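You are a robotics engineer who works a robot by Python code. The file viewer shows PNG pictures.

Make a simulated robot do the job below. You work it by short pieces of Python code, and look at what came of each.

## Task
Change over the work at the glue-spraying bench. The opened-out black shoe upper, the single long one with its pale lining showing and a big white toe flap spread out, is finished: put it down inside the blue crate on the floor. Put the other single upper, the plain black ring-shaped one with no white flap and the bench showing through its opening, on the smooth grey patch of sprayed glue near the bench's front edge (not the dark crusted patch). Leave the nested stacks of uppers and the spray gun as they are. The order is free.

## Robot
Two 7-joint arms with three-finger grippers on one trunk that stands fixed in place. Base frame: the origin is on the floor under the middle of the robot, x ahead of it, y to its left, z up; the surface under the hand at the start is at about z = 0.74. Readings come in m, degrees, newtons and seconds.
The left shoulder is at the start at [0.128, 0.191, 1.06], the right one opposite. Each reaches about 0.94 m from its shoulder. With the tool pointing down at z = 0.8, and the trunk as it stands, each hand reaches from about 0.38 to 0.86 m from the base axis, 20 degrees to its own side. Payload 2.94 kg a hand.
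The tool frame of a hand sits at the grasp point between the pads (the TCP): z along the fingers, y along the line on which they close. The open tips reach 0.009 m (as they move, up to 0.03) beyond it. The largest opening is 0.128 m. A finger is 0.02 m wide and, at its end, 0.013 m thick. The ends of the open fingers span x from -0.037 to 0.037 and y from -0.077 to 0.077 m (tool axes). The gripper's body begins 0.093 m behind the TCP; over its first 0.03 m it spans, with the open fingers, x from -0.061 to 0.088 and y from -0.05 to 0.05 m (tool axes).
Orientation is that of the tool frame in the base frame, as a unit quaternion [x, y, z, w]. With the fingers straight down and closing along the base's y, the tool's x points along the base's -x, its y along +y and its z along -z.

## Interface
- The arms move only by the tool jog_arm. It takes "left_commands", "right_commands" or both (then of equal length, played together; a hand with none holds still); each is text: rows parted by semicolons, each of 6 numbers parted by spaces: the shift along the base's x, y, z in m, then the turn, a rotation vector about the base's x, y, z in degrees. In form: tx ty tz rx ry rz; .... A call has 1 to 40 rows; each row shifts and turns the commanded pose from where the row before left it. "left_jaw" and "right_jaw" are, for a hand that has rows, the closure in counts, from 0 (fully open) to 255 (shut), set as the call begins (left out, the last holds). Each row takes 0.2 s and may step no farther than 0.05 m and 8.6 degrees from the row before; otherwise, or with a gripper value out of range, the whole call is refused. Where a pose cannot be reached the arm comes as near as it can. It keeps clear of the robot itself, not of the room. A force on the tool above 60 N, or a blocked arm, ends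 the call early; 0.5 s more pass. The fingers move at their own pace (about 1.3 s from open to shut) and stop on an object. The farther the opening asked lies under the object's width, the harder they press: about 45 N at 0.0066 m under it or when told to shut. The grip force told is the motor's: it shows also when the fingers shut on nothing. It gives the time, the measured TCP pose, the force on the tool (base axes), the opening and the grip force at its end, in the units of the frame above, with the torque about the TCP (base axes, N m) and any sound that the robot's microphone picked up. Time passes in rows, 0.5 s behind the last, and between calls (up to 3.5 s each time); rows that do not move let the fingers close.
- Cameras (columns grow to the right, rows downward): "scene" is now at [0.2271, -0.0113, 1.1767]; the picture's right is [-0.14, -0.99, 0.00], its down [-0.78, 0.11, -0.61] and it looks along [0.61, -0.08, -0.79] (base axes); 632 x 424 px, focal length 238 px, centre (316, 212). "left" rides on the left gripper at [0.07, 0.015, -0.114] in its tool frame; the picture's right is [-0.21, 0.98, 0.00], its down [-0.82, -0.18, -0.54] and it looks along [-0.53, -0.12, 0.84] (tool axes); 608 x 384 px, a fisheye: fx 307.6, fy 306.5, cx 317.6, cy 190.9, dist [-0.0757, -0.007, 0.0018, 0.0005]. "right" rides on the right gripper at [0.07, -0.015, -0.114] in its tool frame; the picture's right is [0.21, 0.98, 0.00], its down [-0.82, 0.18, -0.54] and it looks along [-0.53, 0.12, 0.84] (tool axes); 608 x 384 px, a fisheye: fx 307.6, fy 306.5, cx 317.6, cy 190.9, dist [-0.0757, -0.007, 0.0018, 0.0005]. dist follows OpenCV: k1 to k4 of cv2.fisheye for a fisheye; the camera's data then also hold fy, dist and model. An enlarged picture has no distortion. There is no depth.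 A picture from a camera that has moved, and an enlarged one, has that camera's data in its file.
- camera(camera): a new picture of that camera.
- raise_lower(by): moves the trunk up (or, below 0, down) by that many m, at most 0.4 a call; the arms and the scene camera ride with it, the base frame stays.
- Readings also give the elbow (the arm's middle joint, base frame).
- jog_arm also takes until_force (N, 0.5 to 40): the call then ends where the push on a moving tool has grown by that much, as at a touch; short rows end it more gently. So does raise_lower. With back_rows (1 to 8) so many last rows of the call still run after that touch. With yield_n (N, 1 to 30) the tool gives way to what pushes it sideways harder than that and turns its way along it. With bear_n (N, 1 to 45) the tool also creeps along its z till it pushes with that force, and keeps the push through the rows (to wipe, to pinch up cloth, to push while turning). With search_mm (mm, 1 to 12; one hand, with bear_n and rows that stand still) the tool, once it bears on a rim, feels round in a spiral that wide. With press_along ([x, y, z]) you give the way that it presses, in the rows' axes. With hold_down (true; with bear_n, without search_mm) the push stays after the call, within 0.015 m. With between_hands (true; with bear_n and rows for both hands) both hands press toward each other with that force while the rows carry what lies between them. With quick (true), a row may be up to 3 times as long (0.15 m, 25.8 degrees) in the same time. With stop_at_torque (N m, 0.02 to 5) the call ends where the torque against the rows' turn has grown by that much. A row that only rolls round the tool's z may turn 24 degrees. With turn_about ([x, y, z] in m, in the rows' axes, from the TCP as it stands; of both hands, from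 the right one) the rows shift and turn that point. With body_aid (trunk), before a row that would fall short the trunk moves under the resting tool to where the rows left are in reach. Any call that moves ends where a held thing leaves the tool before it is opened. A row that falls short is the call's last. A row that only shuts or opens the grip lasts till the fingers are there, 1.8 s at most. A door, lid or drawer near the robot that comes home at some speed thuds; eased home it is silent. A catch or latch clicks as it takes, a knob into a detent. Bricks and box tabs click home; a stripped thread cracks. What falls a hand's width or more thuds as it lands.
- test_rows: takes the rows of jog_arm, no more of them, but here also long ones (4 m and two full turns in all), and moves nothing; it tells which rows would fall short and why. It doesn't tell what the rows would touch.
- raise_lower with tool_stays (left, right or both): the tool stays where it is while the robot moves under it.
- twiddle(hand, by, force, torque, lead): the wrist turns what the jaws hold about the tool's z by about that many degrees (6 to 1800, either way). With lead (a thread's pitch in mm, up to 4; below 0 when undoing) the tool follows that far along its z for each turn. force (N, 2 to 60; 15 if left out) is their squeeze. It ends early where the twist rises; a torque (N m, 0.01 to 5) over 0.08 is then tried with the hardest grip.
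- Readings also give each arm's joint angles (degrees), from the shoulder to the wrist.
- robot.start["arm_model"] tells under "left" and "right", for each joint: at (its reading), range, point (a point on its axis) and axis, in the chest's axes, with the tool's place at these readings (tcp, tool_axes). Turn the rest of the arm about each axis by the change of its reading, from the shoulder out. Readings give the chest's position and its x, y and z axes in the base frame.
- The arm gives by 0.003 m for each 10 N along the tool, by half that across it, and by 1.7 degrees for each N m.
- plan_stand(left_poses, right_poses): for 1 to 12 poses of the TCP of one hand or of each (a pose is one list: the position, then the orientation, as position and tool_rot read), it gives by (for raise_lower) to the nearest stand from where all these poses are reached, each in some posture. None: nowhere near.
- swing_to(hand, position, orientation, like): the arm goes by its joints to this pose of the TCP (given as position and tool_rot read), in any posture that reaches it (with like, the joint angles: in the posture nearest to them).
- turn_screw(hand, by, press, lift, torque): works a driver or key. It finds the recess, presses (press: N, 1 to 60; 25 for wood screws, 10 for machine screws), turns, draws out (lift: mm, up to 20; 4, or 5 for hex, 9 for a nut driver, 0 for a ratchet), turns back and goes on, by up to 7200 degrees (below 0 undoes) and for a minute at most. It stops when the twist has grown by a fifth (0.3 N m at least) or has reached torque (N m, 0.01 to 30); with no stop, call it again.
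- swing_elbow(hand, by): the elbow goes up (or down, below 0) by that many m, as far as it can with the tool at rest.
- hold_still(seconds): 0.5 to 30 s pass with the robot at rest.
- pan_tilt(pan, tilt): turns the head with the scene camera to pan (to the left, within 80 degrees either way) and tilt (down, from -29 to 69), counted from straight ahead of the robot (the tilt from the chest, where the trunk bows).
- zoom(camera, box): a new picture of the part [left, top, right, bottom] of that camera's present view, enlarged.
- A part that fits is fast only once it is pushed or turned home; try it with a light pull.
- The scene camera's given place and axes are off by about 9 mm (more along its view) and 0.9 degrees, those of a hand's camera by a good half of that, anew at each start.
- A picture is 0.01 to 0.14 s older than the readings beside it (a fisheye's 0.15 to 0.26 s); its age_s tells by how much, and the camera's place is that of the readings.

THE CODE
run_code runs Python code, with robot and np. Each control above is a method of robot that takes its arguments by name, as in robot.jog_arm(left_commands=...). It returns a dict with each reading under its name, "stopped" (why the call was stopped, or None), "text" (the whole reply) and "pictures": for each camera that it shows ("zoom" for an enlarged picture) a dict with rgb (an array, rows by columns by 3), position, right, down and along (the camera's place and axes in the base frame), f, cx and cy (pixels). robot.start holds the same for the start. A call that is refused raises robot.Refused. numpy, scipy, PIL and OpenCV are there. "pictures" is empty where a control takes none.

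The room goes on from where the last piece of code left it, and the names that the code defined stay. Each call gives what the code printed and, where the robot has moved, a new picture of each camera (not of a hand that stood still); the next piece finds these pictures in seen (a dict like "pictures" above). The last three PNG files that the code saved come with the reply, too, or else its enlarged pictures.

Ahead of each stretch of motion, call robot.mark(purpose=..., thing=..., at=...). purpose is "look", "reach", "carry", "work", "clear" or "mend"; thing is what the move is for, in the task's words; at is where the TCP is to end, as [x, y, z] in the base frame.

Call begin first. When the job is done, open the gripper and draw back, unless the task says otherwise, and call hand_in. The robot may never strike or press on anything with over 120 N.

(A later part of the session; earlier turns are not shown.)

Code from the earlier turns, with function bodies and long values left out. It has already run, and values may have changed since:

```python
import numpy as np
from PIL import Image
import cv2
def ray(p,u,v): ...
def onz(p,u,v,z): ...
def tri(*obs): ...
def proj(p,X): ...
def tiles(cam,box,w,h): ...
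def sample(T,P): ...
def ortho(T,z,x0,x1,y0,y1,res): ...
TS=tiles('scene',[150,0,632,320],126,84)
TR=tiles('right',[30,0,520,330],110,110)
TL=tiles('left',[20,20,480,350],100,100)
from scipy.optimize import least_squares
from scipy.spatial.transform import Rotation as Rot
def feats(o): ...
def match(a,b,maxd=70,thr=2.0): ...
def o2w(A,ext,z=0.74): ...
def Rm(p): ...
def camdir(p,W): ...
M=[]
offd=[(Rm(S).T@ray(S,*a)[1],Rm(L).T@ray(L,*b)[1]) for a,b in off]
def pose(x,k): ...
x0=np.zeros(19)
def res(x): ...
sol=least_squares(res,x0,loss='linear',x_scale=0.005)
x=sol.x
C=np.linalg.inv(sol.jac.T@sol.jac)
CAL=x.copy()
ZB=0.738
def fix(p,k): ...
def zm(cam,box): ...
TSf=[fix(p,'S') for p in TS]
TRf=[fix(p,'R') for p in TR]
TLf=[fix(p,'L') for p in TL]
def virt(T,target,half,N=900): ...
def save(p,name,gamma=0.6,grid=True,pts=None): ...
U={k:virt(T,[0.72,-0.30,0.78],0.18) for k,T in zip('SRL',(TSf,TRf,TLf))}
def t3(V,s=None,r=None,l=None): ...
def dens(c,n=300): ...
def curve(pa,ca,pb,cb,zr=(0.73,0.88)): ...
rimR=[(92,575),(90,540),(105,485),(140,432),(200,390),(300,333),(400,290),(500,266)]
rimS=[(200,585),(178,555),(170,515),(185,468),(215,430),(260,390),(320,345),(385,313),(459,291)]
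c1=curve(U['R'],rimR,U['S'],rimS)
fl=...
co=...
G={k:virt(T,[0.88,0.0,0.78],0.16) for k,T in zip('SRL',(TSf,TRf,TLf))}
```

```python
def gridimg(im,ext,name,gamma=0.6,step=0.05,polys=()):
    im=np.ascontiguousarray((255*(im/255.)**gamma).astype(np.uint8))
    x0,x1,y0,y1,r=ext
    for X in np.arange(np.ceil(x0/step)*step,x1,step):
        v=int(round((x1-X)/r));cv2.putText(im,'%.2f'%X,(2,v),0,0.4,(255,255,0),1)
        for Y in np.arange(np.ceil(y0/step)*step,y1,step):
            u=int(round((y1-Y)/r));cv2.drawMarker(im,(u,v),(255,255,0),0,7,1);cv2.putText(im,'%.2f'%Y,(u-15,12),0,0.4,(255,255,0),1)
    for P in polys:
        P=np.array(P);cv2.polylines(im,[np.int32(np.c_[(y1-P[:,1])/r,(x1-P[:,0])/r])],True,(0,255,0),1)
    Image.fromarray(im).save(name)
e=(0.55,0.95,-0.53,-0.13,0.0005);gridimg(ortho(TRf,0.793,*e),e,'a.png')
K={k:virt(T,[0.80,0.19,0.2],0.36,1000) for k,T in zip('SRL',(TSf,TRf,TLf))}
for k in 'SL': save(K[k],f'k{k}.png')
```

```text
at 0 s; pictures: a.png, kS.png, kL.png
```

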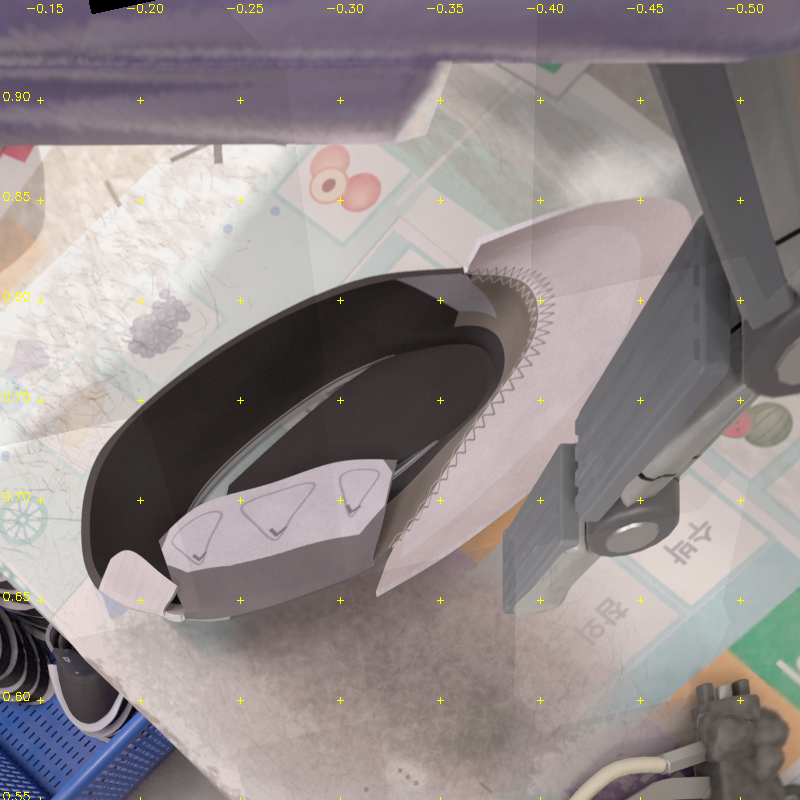

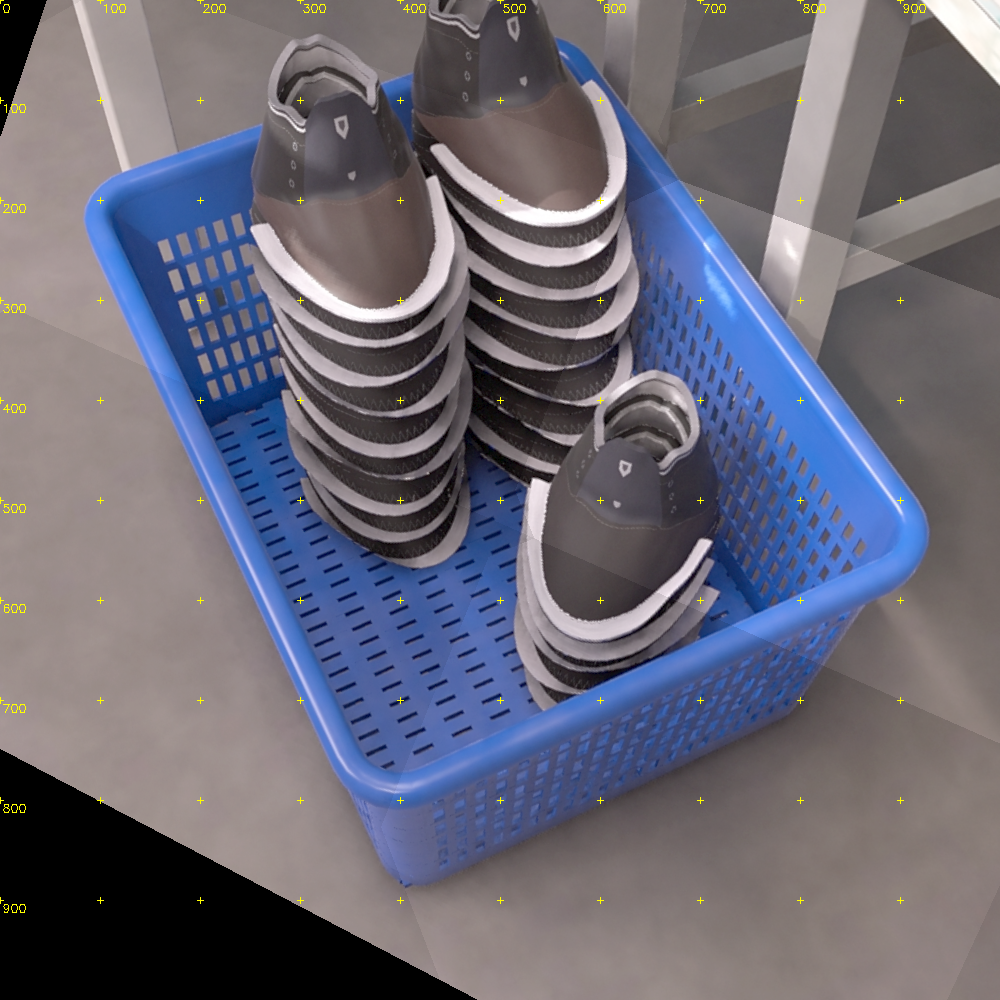

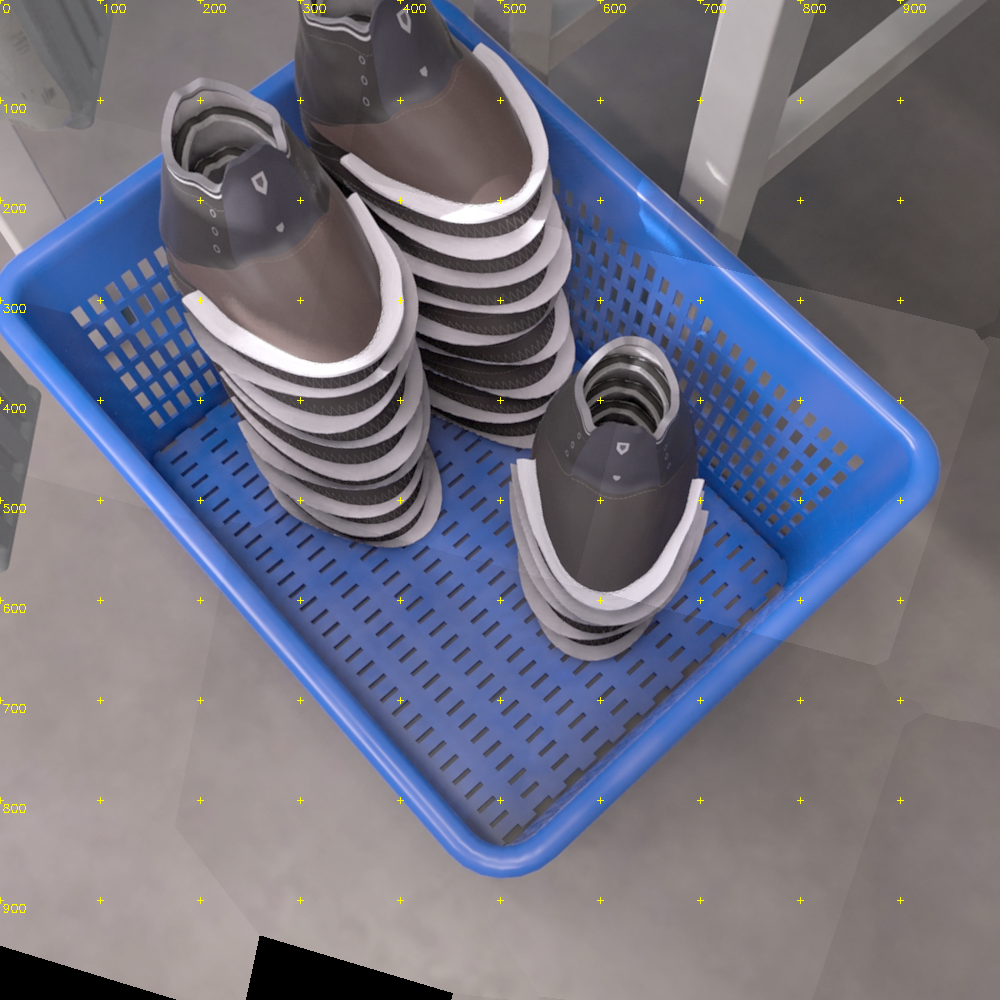

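```python
for n,(a,b) in dict(logoA=((342,126),(260,182)),logoB=((514,27),(404,20)),logoC=((625,467),(622,448)),A_l=((253,227),(184,298)),A_r=((436,177),(358,195)),A_toe=((375,322),(330,375)),A_bot=((415,568),(395,547)),A_botl=((303,480),(240,424)),B_l=((431,148),(341,160)),B_toe=((560,225),(480,222)),C_l=((532,481),(517,461)),C_r=((711,541),(703,480)),C_toe=((590,641),(605,612)),floorleft=((205,428),(153,457)),floorright=((758,612),(786,575)),rimnear=((390,790),(505,862)),rimright=((912,535),(922,470)),rimleft=((100,210),(8,288))).items(): print(n,t3(K,a,None,b))
e=(0.45,1.25,-0.2,0.6,0.0008)
gridimg(ortho(TLf,0.015,*e),e,'a.png');gridimg(ortho(TLf,0.30,*e),e,'b.png');gridimg(ortho(TSf,0.30,*e),e,'c.png')
```

```text
logoA (array([0.918 , 0.3416, 0.4092]), [0.0002, 0.0002])
logoB (array([1.0412, 0.2638, 0.4126]), [0.0002, 0.0002])
logoC (array([0.824 , 0.107 , 0.2503]), [0.0002, 0.0002])
A_l (array([0.8823, 0.4019, 0.326 ]), [0.0003, 0.0003])
A_r (array([0.9616, 0.294 , 0.3344]), [0.0003, 0.0003])
A_toe (array([0.8472, 0.3021, 0.3001]), [0.0039, 0.0039])
A_bot (array([ 0.831 ,  0.281 , -0.0063]), [0.0037, 0.0037])
A_botl (array([ 1.0947,  0.5287, -0.3762]), [0.0059, 0.0059])
B_l (array([0.9924, 0.3093, 0.3286]), [0.0006, 0.0006])
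B_toe (array([0.9727, 0.2092, 0.299 ]), [0.0056, 0.0056])
C_l (array([0.8455, 0.1799, 0.1638]), [0.0005, 0.0005])
C_r (array([0.8368, 0.0391, 0.1669]), [0.0001, 0.0001])
C_toe (array([0.7417, 0.1047, 0.1364]), [0.0043, 0.0043])
floorleft (array([0.897 , 0.5028, 0.0087]), [0.0016, 0.0016])
floorright (array([ 0.7398, -0.0055,  0.2532]), [0.0034, 0.0034])
rimnear (array([0.5433, 0.1719, 0.2686]), [0.0014, 0.0014])
rimright (array([ 0.8011, -0.085 ,  0.2977]), [0.003, 0.003])
rimleft (array([0.9302, 0.5624, 0.2372]), [0.004, 0.004])
at 0 s; pictures: a.png, b.png, c.png
```

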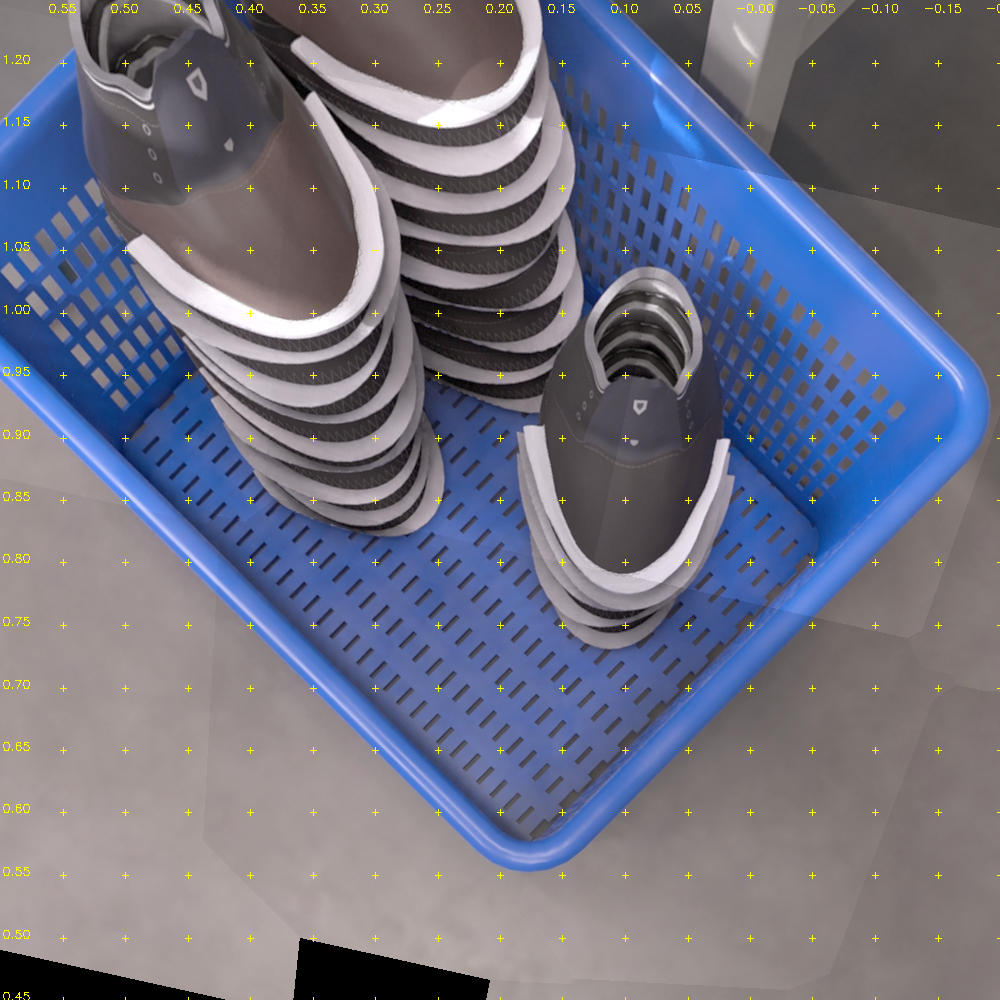

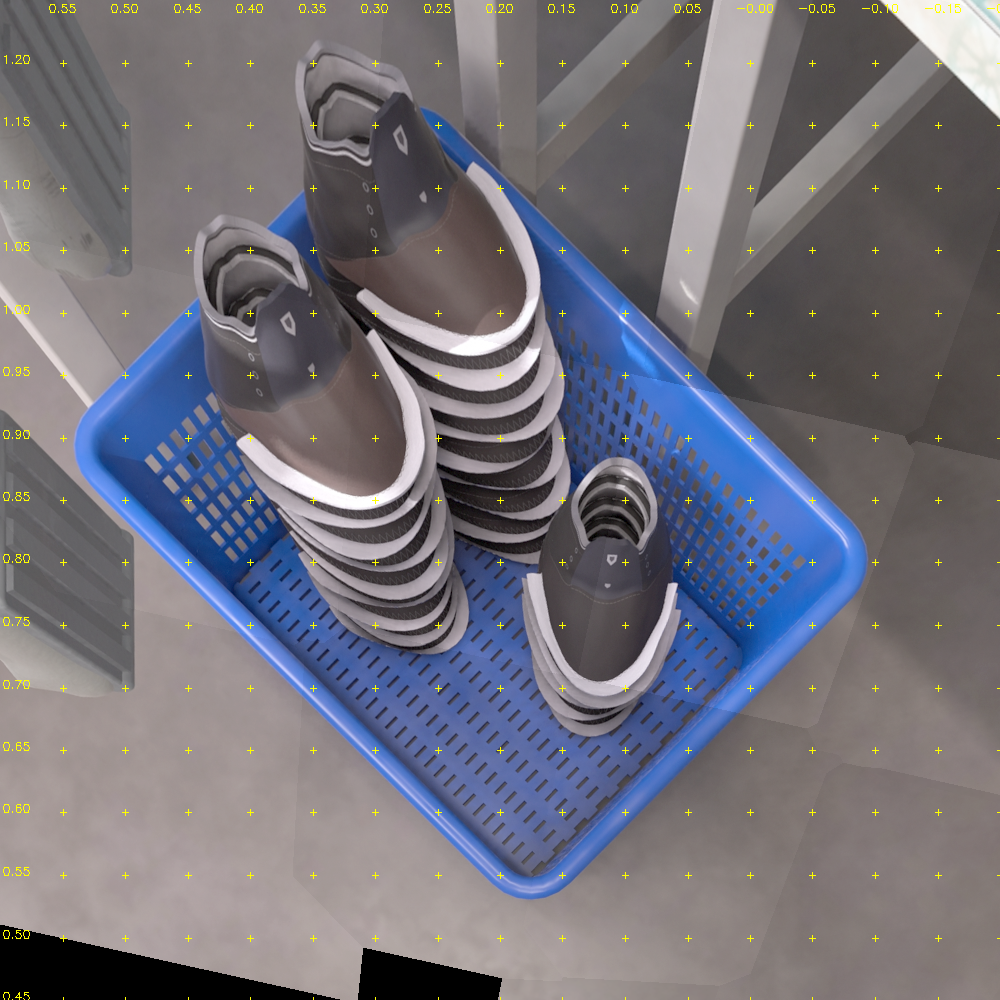

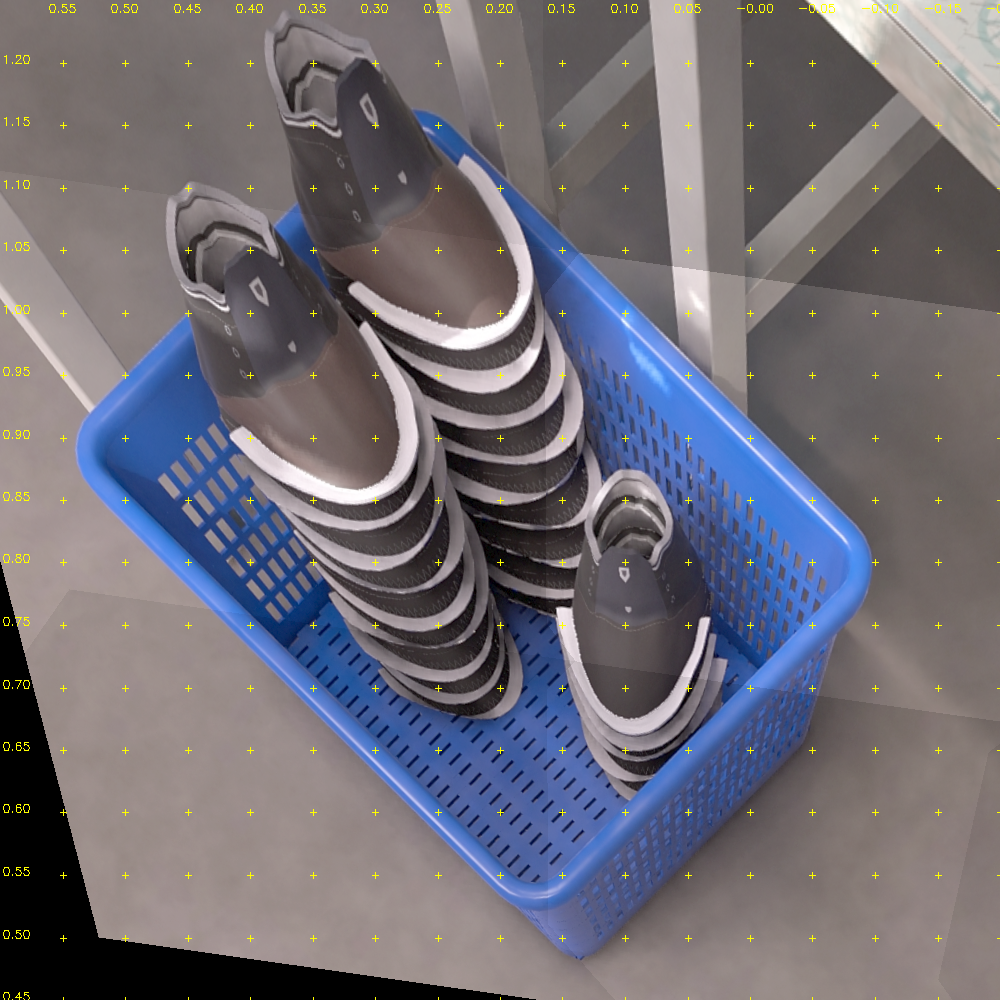

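```python
def pl(p,c,z): return np.array([onz(p,*q,z) for q in c])
cS=pl(U['S'],[(250,628),(270,640),(300,643),(340,634),(370,615)],0.741)
cL=pl(U['L'],[(310,640),(330,660),(360,672),(390,677),(420,668),(440,650)],0.741)
cR=pl(U['R'],[(255,490),(300,448),(400,382),(480,340)],0.741)
cS2=pl(U['S'],[(258,555),(275,520),(305,480),(350,430),(395,397)],0.741)
print(cS.round(3),cL.round(3),cR.round(3),cS2.round(3),sep='\n')
e=(0.55,0.95,-0.53,-0.13,0.0005);gridimg(ortho(TRf,0.796,*e),e,'a.png',polys=[cS,cL,cR,cS2])
def near(cam,X,h):
    p=fix(robot.camera(camera=cam)['pictures'][cam],cam[0].upper());u=proj(p,X)
    w=h*1.49 if cam=='scene' else h
    return zm(cam,[u[0]-w,u[1]-h,u[0]+w,u[1]+h])
hL=near('left',[0.69,-0.21,0.77],32);hS=near('scene',[0.69,-0.21,0.77],30)
save(virt([hL],[0.69,-0.21,0.77],0.09),'b.png',0.45);save(virt([hS],[0.69,-0.21,0.77],0.09),'c.png',0.45)
for xx in (0.55,0.65,0.75):
  for zz in (0.35,0.25,0.18,0.1):
    o=[]
    for h in ('left','right'):
        r=robot.plan_stand(**{h+'_poses':[[xx,0.19,zz,0,1,0,0]]});o.append(r.get('by'))
    print(xx,zz,o)
print(r)
```

```text
[[ 0.704 -0.202  0.741]
 [ 0.694 -0.205  0.741]
 [ 0.687 -0.214  0.741]
 [ 0.684 -0.23   0.741]
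 [ 0.688 -0.245  0.741]]
[[ 0.731 -0.21   0.741]
 [ 0.718 -0.203  0.741]
 [ 0.705 -0.202  0.741]
 [ 0.694 -0.204  0.741]
 [ 0.687 -0.214  0.741]
 [ 0.686 -0.227  0.741]]
[[ 0.731 -0.214  0.741]
 [ 0.753 -0.233  0.741]
 [ 0.79  -0.279  0.741]
 [ 0.816 -0.32   0.741]]
[[ 0.744 -0.224  0.741]
 [ 0.762 -0.241  0.741]
 [ 0.782 -0.264  0.741]
 [ 0.806 -0.299  0.741]
 [ 0.82  -0.33   0.741]]
0.55 0.35 [-0.1, -0.2]
0.55 0.25 [-0.2, -0.2]
0.55 0.18 [-0.2, None]
0.55 0.1 [-0.2, None]
0.65 0.35 [-0.2, -0.2]
0.65 0.25 [-0.2, None]
0.65 0.18 [-0.2, None]
0.65 0.1 [None, None]
0.75 0.35 [-0.2, None]
0.75 0.25 [-0.2, None]
0.75 0.18 [None, None]
0.75 0.1 [None, None]
{'stopped': None, 'text': 'by: None', 'by': None, 'pictures': {}}
at 0 s; pictures: scene, a.png, b.png, c.png
```

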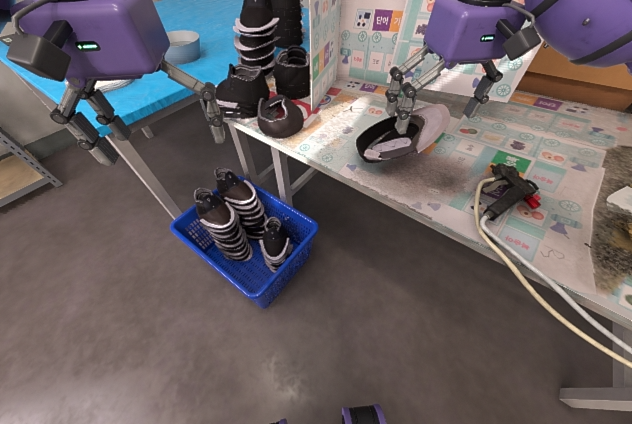

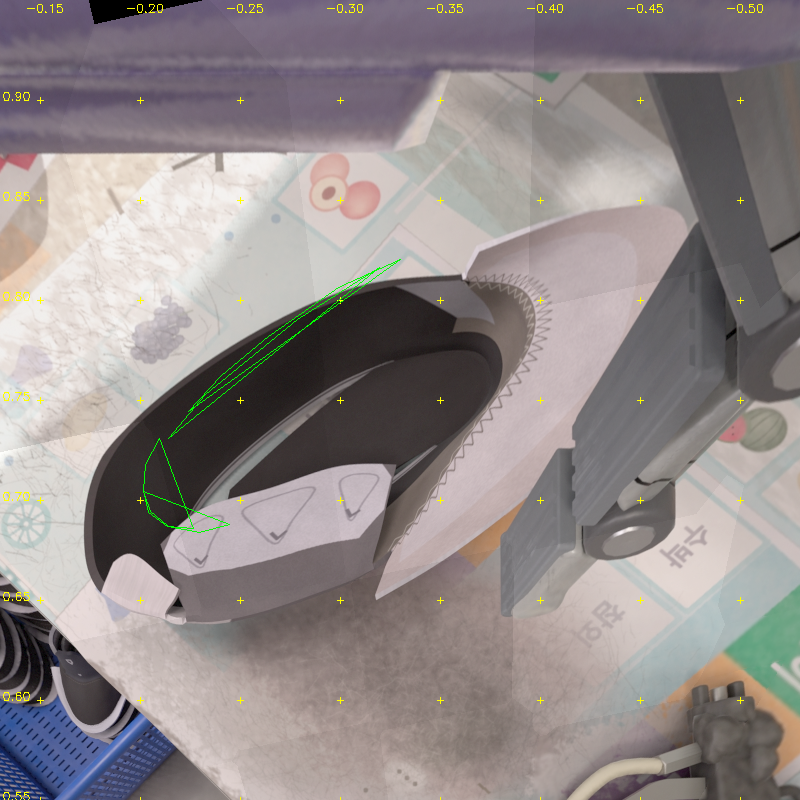

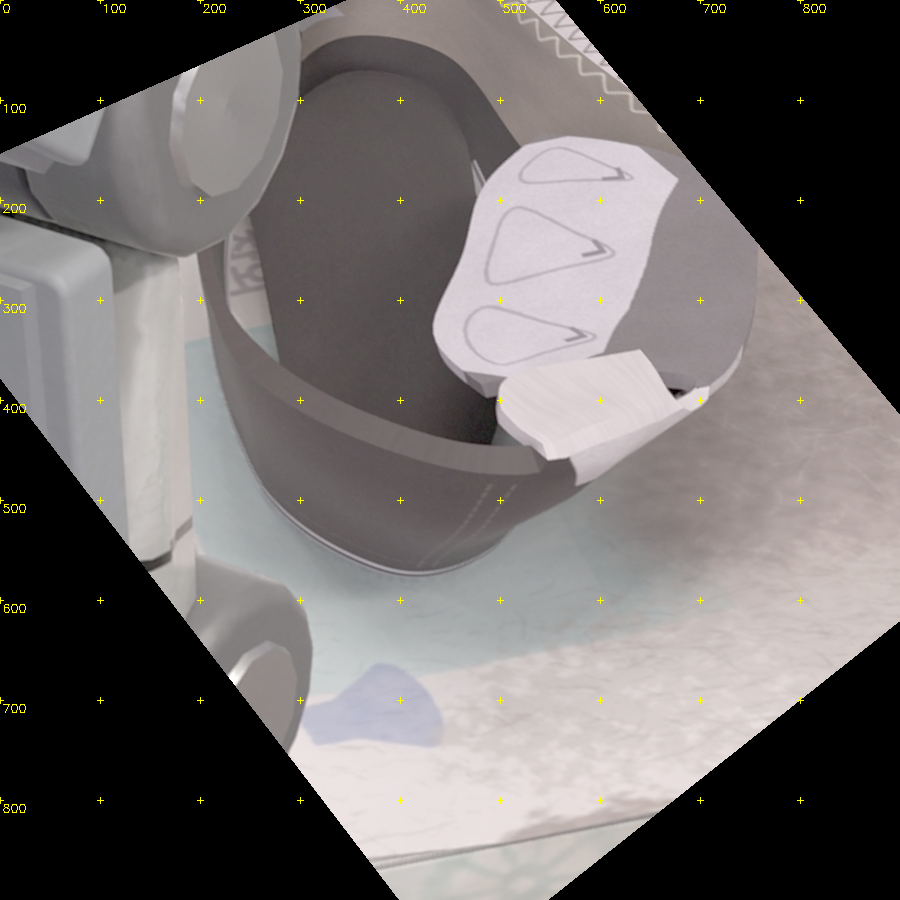

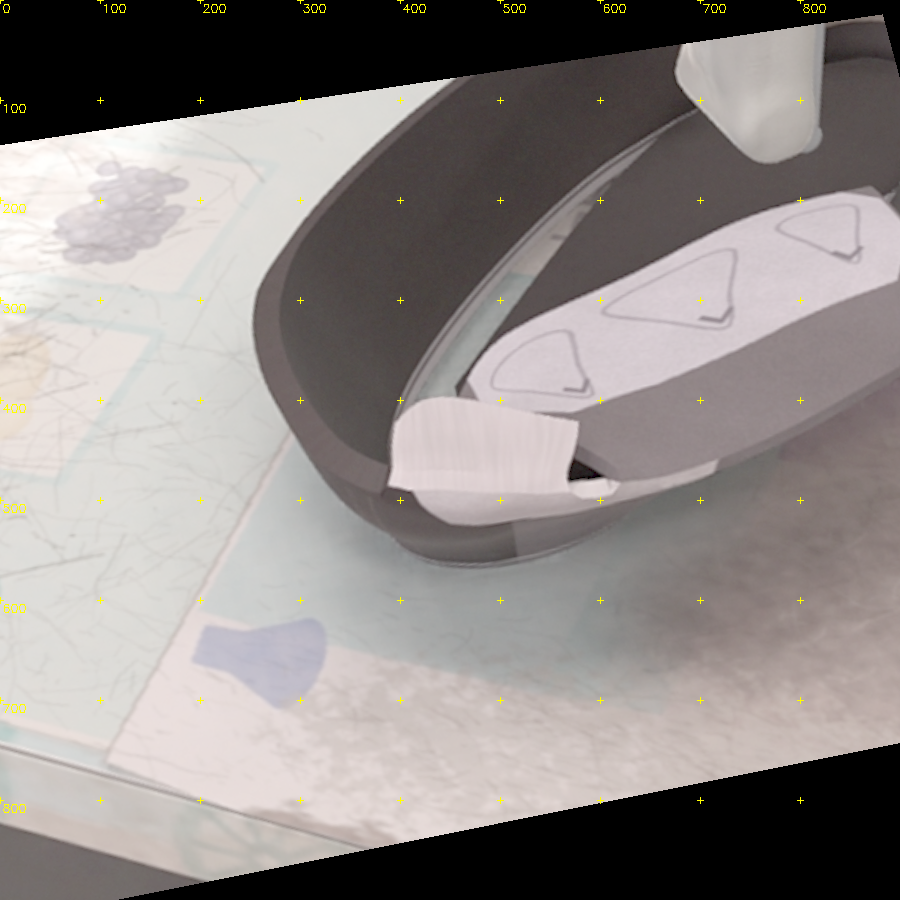

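```python
import time; t=time.time()
xs=np.arange(0.45,0.93,0.04);print(xs.round(2))
for zz in (0.8,0.65,0.55,0.45,0.35,0.25,0.15):
    print(zz,[robot.plan_stand(left_poses=[[float(xx),0.19,zz,0,1,0,0]])['by'] for xx in xs])
print(time.time()-t)
for n,(a,b) in dict(heeltop=((392,488),(455,497)),tongue_w=((366,374),(337,390)),tongue_c=((322,397),(303,424)),lefttop=((312,313),(262,343)),tongue_r=((464,339),(404,340)),righttop=((484,308),(412,305)),crease_l=((350,576),(420,601)),crease_r=((472,562),(527,557)),board=((696,452),(593,401))).items(): print(n,t3(G,a,None,b))
colS=[(312,313),(290,330),(272,380),(264,430),(275,460),(310,479),(350,489),(392,486),(440,477),(480,470),(494,440),(490,400),(478,370),(486,335)]
colL=[(262,343),(253,355),(256,400),(275,450),(300,495),(340,508),(410,516),(440,508),(470,490),(505,478),(518,455),(505,420),(470,390),(435,365),(424,330),(412,305)]
rc=curve(G['S'],colS,G['L'],colL,(0.77,0.84))
print(pl(G['S'],[(262,555),(300,597),(360,623),(430,633),(500,622),(570,592),(612,550),(626,505)],0.74).round(3))
print(pl(G['L'],[(262,588),(300,617),(360,636),(440,642),(500,633),(560,595),(595,550),(601,515)],0.74).round(3))
```

```text
[0.45 0.49 0.53 0.57 0.61 0.65 0.69 0.73 0.77 0.81 0.85 0.89]
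0.8 [0.0, 0.0, 0.0, 0.0, 0.0, 0.0, 0.0, -0.1, -0.1, -0.1, None, None]
0.65 [0.0, 0.0, 0.0, 0.0, 0.0, 0.0, -0.1, -0.2, -0.2, -0.2, -0.2, None]
0.55 [0.0, 0.0, 0.0, 0.0, 0.0, -0.1, -0.1, -0.2, -0.2, -0.2, -0.2, None]
0.45 [0.0, 0.0, 0.0, -0.1, -0.1, -0.1, -0.2, -0.2, -0.2, -0.2, None, None]
0.35 [-0.1, -0.1, -0.1, -0.1, -0.2, -0.2, -0.2, -0.2, -0.2, None, None, None]
0.25 [-0.1, -0.2, -0.2, -0.2, -0.2, -0.2, -0.2, -0.2, None, None, None, None]
0.15 [-0.2, -0.2, -0.2, -0.2, -0.2, -0.2, None, None, None, None, None, None]
9.333531856536865
heeltop (array([0.8321, 0.0185, 0.7946]), [0.001, 0.001])
tongue_w (array([0.9113, 0.0309, 0.7941]), [0.0005, 0.0005])
tongue_c (array([0.9033, 0.0467, 0.7885]), [0.0003, 0.0003])
lefttop (array([0.932 , 0.0517, 0.8078]), [0.0, 0.0])
tongue_r (array([ 0.9358, -0.0045,  0.7951]), [0.0002, 0.0002])
righttop (array([ 0.9461, -0.012 ,  0.8032]), [0.0001, 0.0001])
crease_l (array([0.8265, 0.0332, 0.7619]), [0.0, 0.0])
crease_r (array([ 0.8318, -0.008 ,  0.7642]), [0.0002, 0.0002])
board (array([ 0.9502, -0.096 ,  0.7379]), [0.0002, 0.0002])
(312, 313) [0.9316 0.0517 0.808 ] 0.4
(290, 330) [0.9188 0.0589 0.8075] 0.5
(272, 380) [0.8954 0.0638 0.7995] 0.6
(264, 430) [0.8667 0.0643 0.7955] 0.9
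(275, 460) [0.8523 0.0595 0.792 ] 0.3
(310, 479) [0.8261 0.0454 0.8005] 0.1
(350, 489) [0.8273 0.0324 0.796 ] 0.1
(392, 486) [0.8326 0.0187 0.794 ] 0.6
(440, 477) [0.832  0.0027 0.798 ] 0.3
(480, 470) [ 0.8482 -0.0106  0.791 ] 0.3
(494, 440) [ 0.8625 -0.0154  0.7945] 0.3
(490, 400) [ 0.8915 -0.0141  0.794 ] 0.1
(478, 370) [ 0.9167 -0.0098  0.7925] 0.4
(486, 335) [ 0.9359 -0.0128  0.797 ] 0.7
[[ 0.872  0.068  0.74 ]
 [ 0.846  0.052  0.74 ]
 [ 0.83   0.03   0.74 ]
 [ 0.824  0.006  0.74 ]
 [ 0.831 -0.018  0.74 ]
 [ 0.85  -0.043  0.74 ]
 [ 0.877 -0.059  0.74 ]
 [ 0.908 -0.066  0.74 ]]
[[ 0.88   0.072  0.74 ]
 [ 0.859  0.065  0.74 ]
 [ 0.842  0.049  0.74 ]
 [ 0.829  0.025  0.74 ]
 [ 0.825  0.005  0.74 ]
 [ 0.835 -0.023  0.74 ]
 [ 0.854 -0.047  0.74 ]
 [ 0.872 -0.059  0.74 ]]
at 0 s; pictures: scene
```

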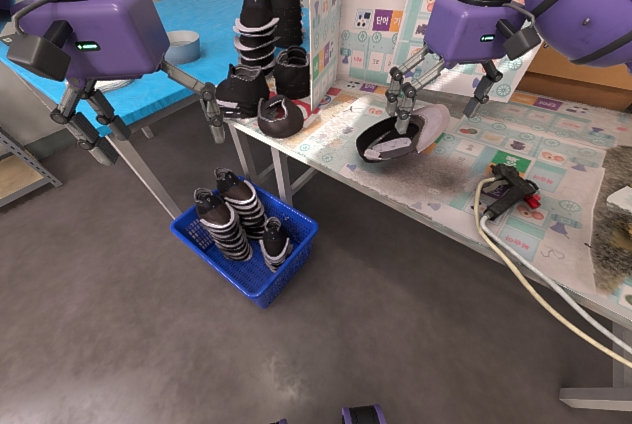

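```python
e=(0.50,0.95,-0.05,0.45,0.0005)
a=ortho(TLf,0.293,*e);b=ortho(TSf,0.293,*e)
gridimg(a,e,'a.png');gridimg(b,e,'b.png')
tcp=np.array(robot.start['right_position'])
for n,q in dict(k_low=(424,303),k_up=(423,175),tip=(445,412),padtop=(463,180),back_low=(398,303),back_up=(394,175)).items():
    o,d=ray(U['S'],*q);X=o+d*((tcp[0]-0.040)-o[0])/d[0];print(n,(X-tcp).round(4))
print(t3(U,(424,303),None,(843,160))[0]-tcp,t3(U,(327,227),None,(640,131))[0]-tcp)
e=(0.40,0.80,-0.55,-0.10,0.0005);gridimg(ortho(TSf,ZB,*e),e,'c.png',1.0)
```

```text
k_low [-0.04    0.0821  0.027 ]
k_up [-0.04    0.0821  0.0612]
tip [-0.04    0.0762 -0.0068]
padtop [-0.04    0.0711  0.0572]
back_low [-0.04    0.0894  0.0291]
back_up [-0.04    0.0898  0.063 ]
[-0.0368  0.0802  0.0244] [0.0164 0.0798 0.0232]
at 0 s; pictures: a.png, b.png, c.png
```

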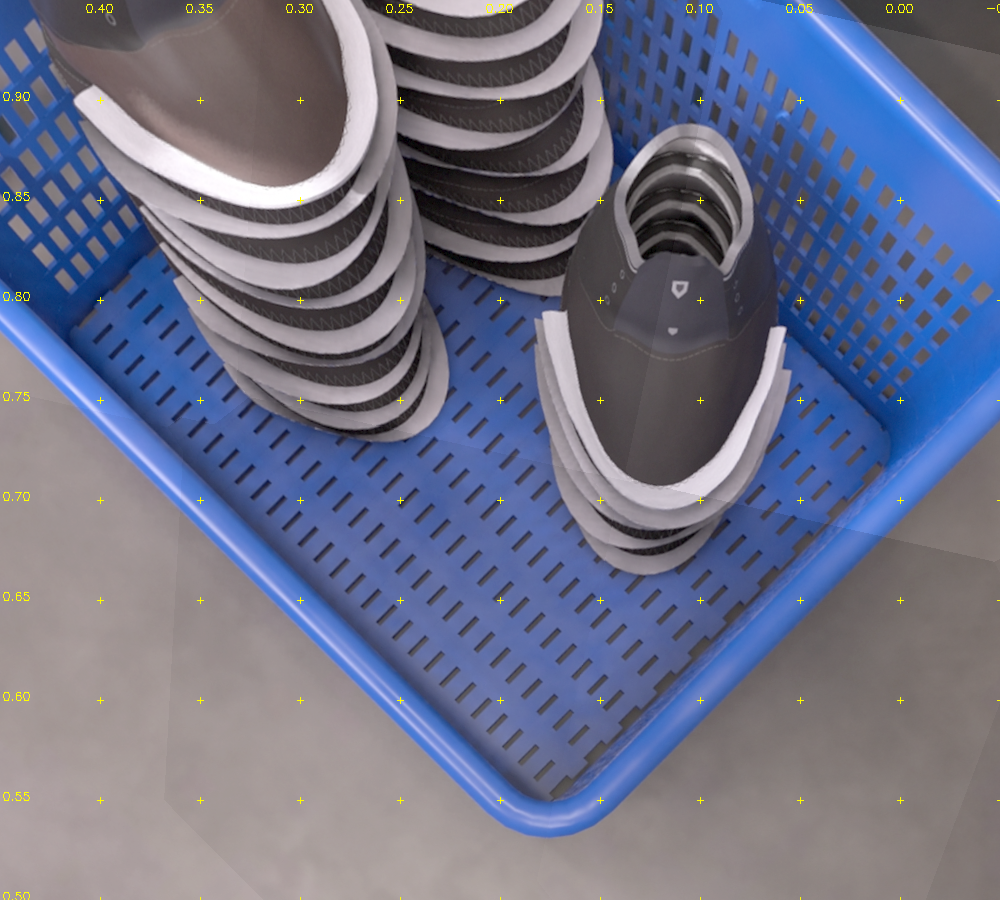

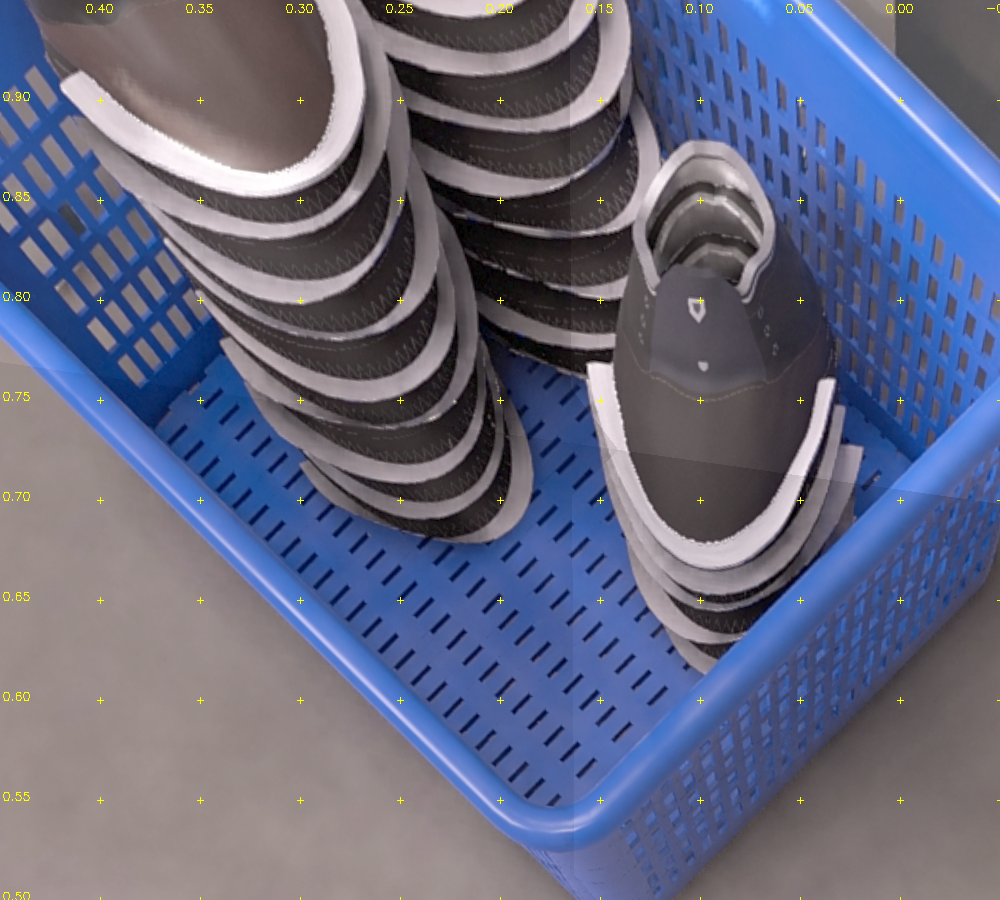

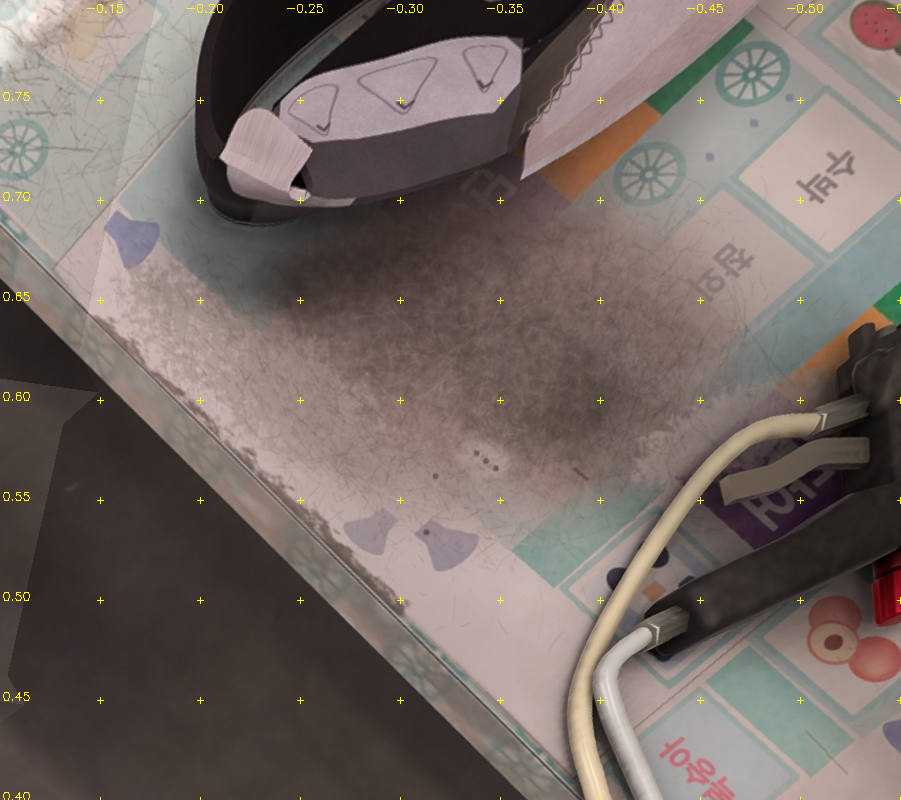

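```python
from scipy.spatial import cKDTree
from scipy.optimize import minimize
def px(pts,z): return np.array([[0.95-v*0.0005,-0.13-u*0.0005,z] for u,v in pts])
rim=np.r_[px([(465,275),(400,281),(300,315),(200,372),(125,435),(92,485),(84,540),(102,590),(140,613),(190,622),(260,612),(372,570)],0.794),px([(440,500),(510,410),(550,330),(530,282),(465,275)],0.785)]
flap=np.array([[0.6545,-0.3188,0.7885],[0.6784,-0.3603,0.788],[0.7162,-0.4083,0.7905],[0.7658,-0.454,0.793],[0.8192,-0.4768,0.7945],[0.844,-0.4678,0.7965],[0.853,-0.44,0.793],[0.835,-0.375,0.79]])
col=np.array([[0.83,-0.36],[0.82,-0.322],[0.792,-0.275],[0.756,-0.231],[0.731,-0.21],[0.718,-0.203],[0.705,-0.202],[0.694,-0.204],[0.687,-0.214],[0.685,-0.23],[0.69,-0.255],[0.715,-0.305],[0.745,-0.345],[0.785,-0.385],[0.812,-0.398],[0.828,-0.385],[0.83,-0.36]]);col=np.c_[col,np.full(len(col),0.739)]
def lin(c,n=4): return np.concatenate([np.linspace(c[i],c[i+1],n,endpoint=False) for i in range(len(c)-1)])
UP=np.concatenate([lin(rim*t+col*(1-t)) for t in (0,.33,.66,1)]+[lin(flap,6)])
def frame(z,y):
    z=np.array(z,float);z/=np.linalg.norm(z);y=np.array(y,float);y-=z*(y@z);y/=np.linalg.norm(y);return np.array([np.cross(y,z),y,z]).T
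zg=np.array([0.015,-0.0305,-0.055]);tang=np.array([1,-0.07,0]);yg=np.cross(tang,zg);yg*=np.sign(yg[1])
Rg=frame(zg,yg);Pg=np.array([0.692,-0.1745,0.796])+0.007*Rg[:,2];print(Rg.round(3),Pg.round(4))
def box(x,y,z,s=0.01):
    g=[np.linspace(a,b,max(2,int(abs(b-a)/s)+1)) for a,b in (x,y,z)];return np.stack(np.meshgrid(*g),-1).reshape(-1,3)
def grip(op):
    h=op/2;ext=np.sqrt(0.057**2-(h-0.02)**2)-0.036;P=[]
    for xc,s in((-.027,1),(.027,1),(0,-1)):
        P+=[box((xc-.01,xc+.01),(s*h,s*(h+.014)),(ext-.005,ext+.009)),box((xc-.011,xc+.011),(s*h,s*(h+.027)),(ext-.07,ext-.017)),box((xc-.011,xc+.011),(s*0.02,s*max(.05,h+.027)),(-.093,-.07))]
    P+=[box((-.061,.088),(-.055,.055),(-.123,-.093),0.02),box((-.065,.10),(-.065,.065),(-.2,-.123),0.02)]
    return np.concatenate(P)
UT=(UP-Pg)@Rg
def wall_d(P):
    t=np.clip(P[:,2]/0.293,0,1)
    a=(P[:,0]+P[:,1]-(0.748-0.033*t))/2**.5;b=(P[:,0]-P[:,1]-(0.395-0.037*t))/2**.5
    d=np.minimum(a,b);up=P[:,2]-0.30
    return np.where(up>0,np.hypot(np.maximum(d,0),up),d)
def poly_d(P,poly,top):
    poly=np.array(poly);E=np.roll(poly,-1,0)-poly;D=P[:,None,:2]-poly[None];t=np.clip((D*E).sum(-1)/(E*E).sum(-1),0,1)
    d=np.linalg.norm(D-t[...,None]*E,axis=-1).min(1);cr=E[None,:,0]*D[...,1]-E[None,:,1]*D[...,0];ins=(cr>0).all(1)|(cr<0).all(1);d=np.where(ins,-d,d);up=P[:,2]-top
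    return np.where(up>0,np.hypot(np.maximum(d,0),up),np.maximum(d,up))
pA=[(0.86,0.245),(0.835,0.255),(0.822,0.285),(0.828,0.33),(0.85,0.38),(0.88,0.41),(0.97,0.45),(1.03,0.38),(0.96,0.28),(0.90,0.25)]
pC=[(0.732,0.11),(0.742,0.14),(0.78,0.168),(0.845,0.186),(0.93,0.15),(0.93,0.06),(0.836,0.03),(0.745,0.08)]
pC2=[(0.79,0.11),(0.82,0.16),(0.93,0.15),(0.93,0.06),(0.82,0.06)]
def stack_d(P): return np.minimum(np.minimum(poly_d(P,pA,0.43),poly_d(P,pC,0.17)),poly_d(P,pC2,0.27))
ax=np.array([0.49,-0.872,0]);lat=np.cross([0,0,1],ax);toe=np.array([0.832,-0.474,0.795]);h0=np.degrees(np.arctan2(ax[1],ax[0]))
def place(head,tilt,roll,tx,ty):
    D=(Rot.from_rotvec([0,0,np.radians(head-h0)])*Rot.from_rotvec(lat*np.radians(tilt))*Rot.from_rotvec(ax*np.radians(roll))).as_matrix()
    P=D@(Pg-toe)+[tx,ty,0];R=D@Rg;W=UT@R.T+P;dz=0.01-W[:,2].min();P[2]+=dz;W[:,2]+=dz
    return P,R,W
GR=grip(0.025)
def clear(v,tilt):
    P,R,W=place(v[0]*100,tilt,v[1]*100,v[2],v[3]);Gw=GR@R.T+P
    return np.array([wall_d(W).min(),stack_d(W).min(),wall_d(Gw).min(),stack_d(Gw).min()])
for tilt in (36,40,44,48,52,56):
    best=min((minimize(lambda v:-clear(v,tilt).min()+0.02*v[1]**2,[hh,rr,0.81,0.26],method='Nelder-Mead') for hh in (0.1,.3) for rr in (-.1,.1)),key=lambda r:r.fun)
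    v=best.x;P,R,W=place(v[0]*100,tilt,v[1]*100,v[2],v[3]);print(tilt,v.round(3),clear(v,tilt).round(3),P.round(3),R[:,2].round(2),R[:,1].round(2),W[:,2].max().round(3))
```

```text
[[-0.971  0.062  0.232]
 [-0.057  0.88  -0.472]
 [-0.233 -0.471 -0.851]] [ 0.6936 -0.1778  0.79  ]
36 [0.104 0.104 0.887 0.236] [ 0.007 -0.021 -0.021  0.103] [0.623 0.213 0.201] [-0.09  0.11 -0.99] [-0.9   0.41  0.13] 0.21
40 [0.603 0.012 0.8   0.362] [0.002 0.002 0.013 0.054] [0.654 0.155 0.215] [-0.06 -0.13 -0.99] [-0.86 -0.5   0.12] 0.228
44 [ 0.527 -0.021  0.799  0.341] [0.007 0.007 0.007 0.085] [0.635 0.166 0.232] [-0.08 -0.21 -0.98] [-0.9  -0.41  0.16] 0.247
48 [ 0.51  -0.063  0.794  0.332] [0.011 0.011 0.015 0.097] [0.635 0.173 0.248] [-0.08 -0.29 -0.95] [-0.89 -0.41  0.2 ] 0.265
52 [ 0.527 -0.033  0.792  0.33 ] [0.012 0.012 0.024 0.083] [0.648 0.181 0.263] [-0.15 -0.32 -0.94] [-0.88 -0.4   0.27] 0.279
56 [ 0.49  -0.086  0.789  0.316] [0.017 0.017 0.018 0.077] [0.647 0.188 0.276] [-0.14 -0.4  -0.9 ] [-0.87 -0.38  0.31] 0.295
at 0 s; pictures: none, as the robot has not moved
```

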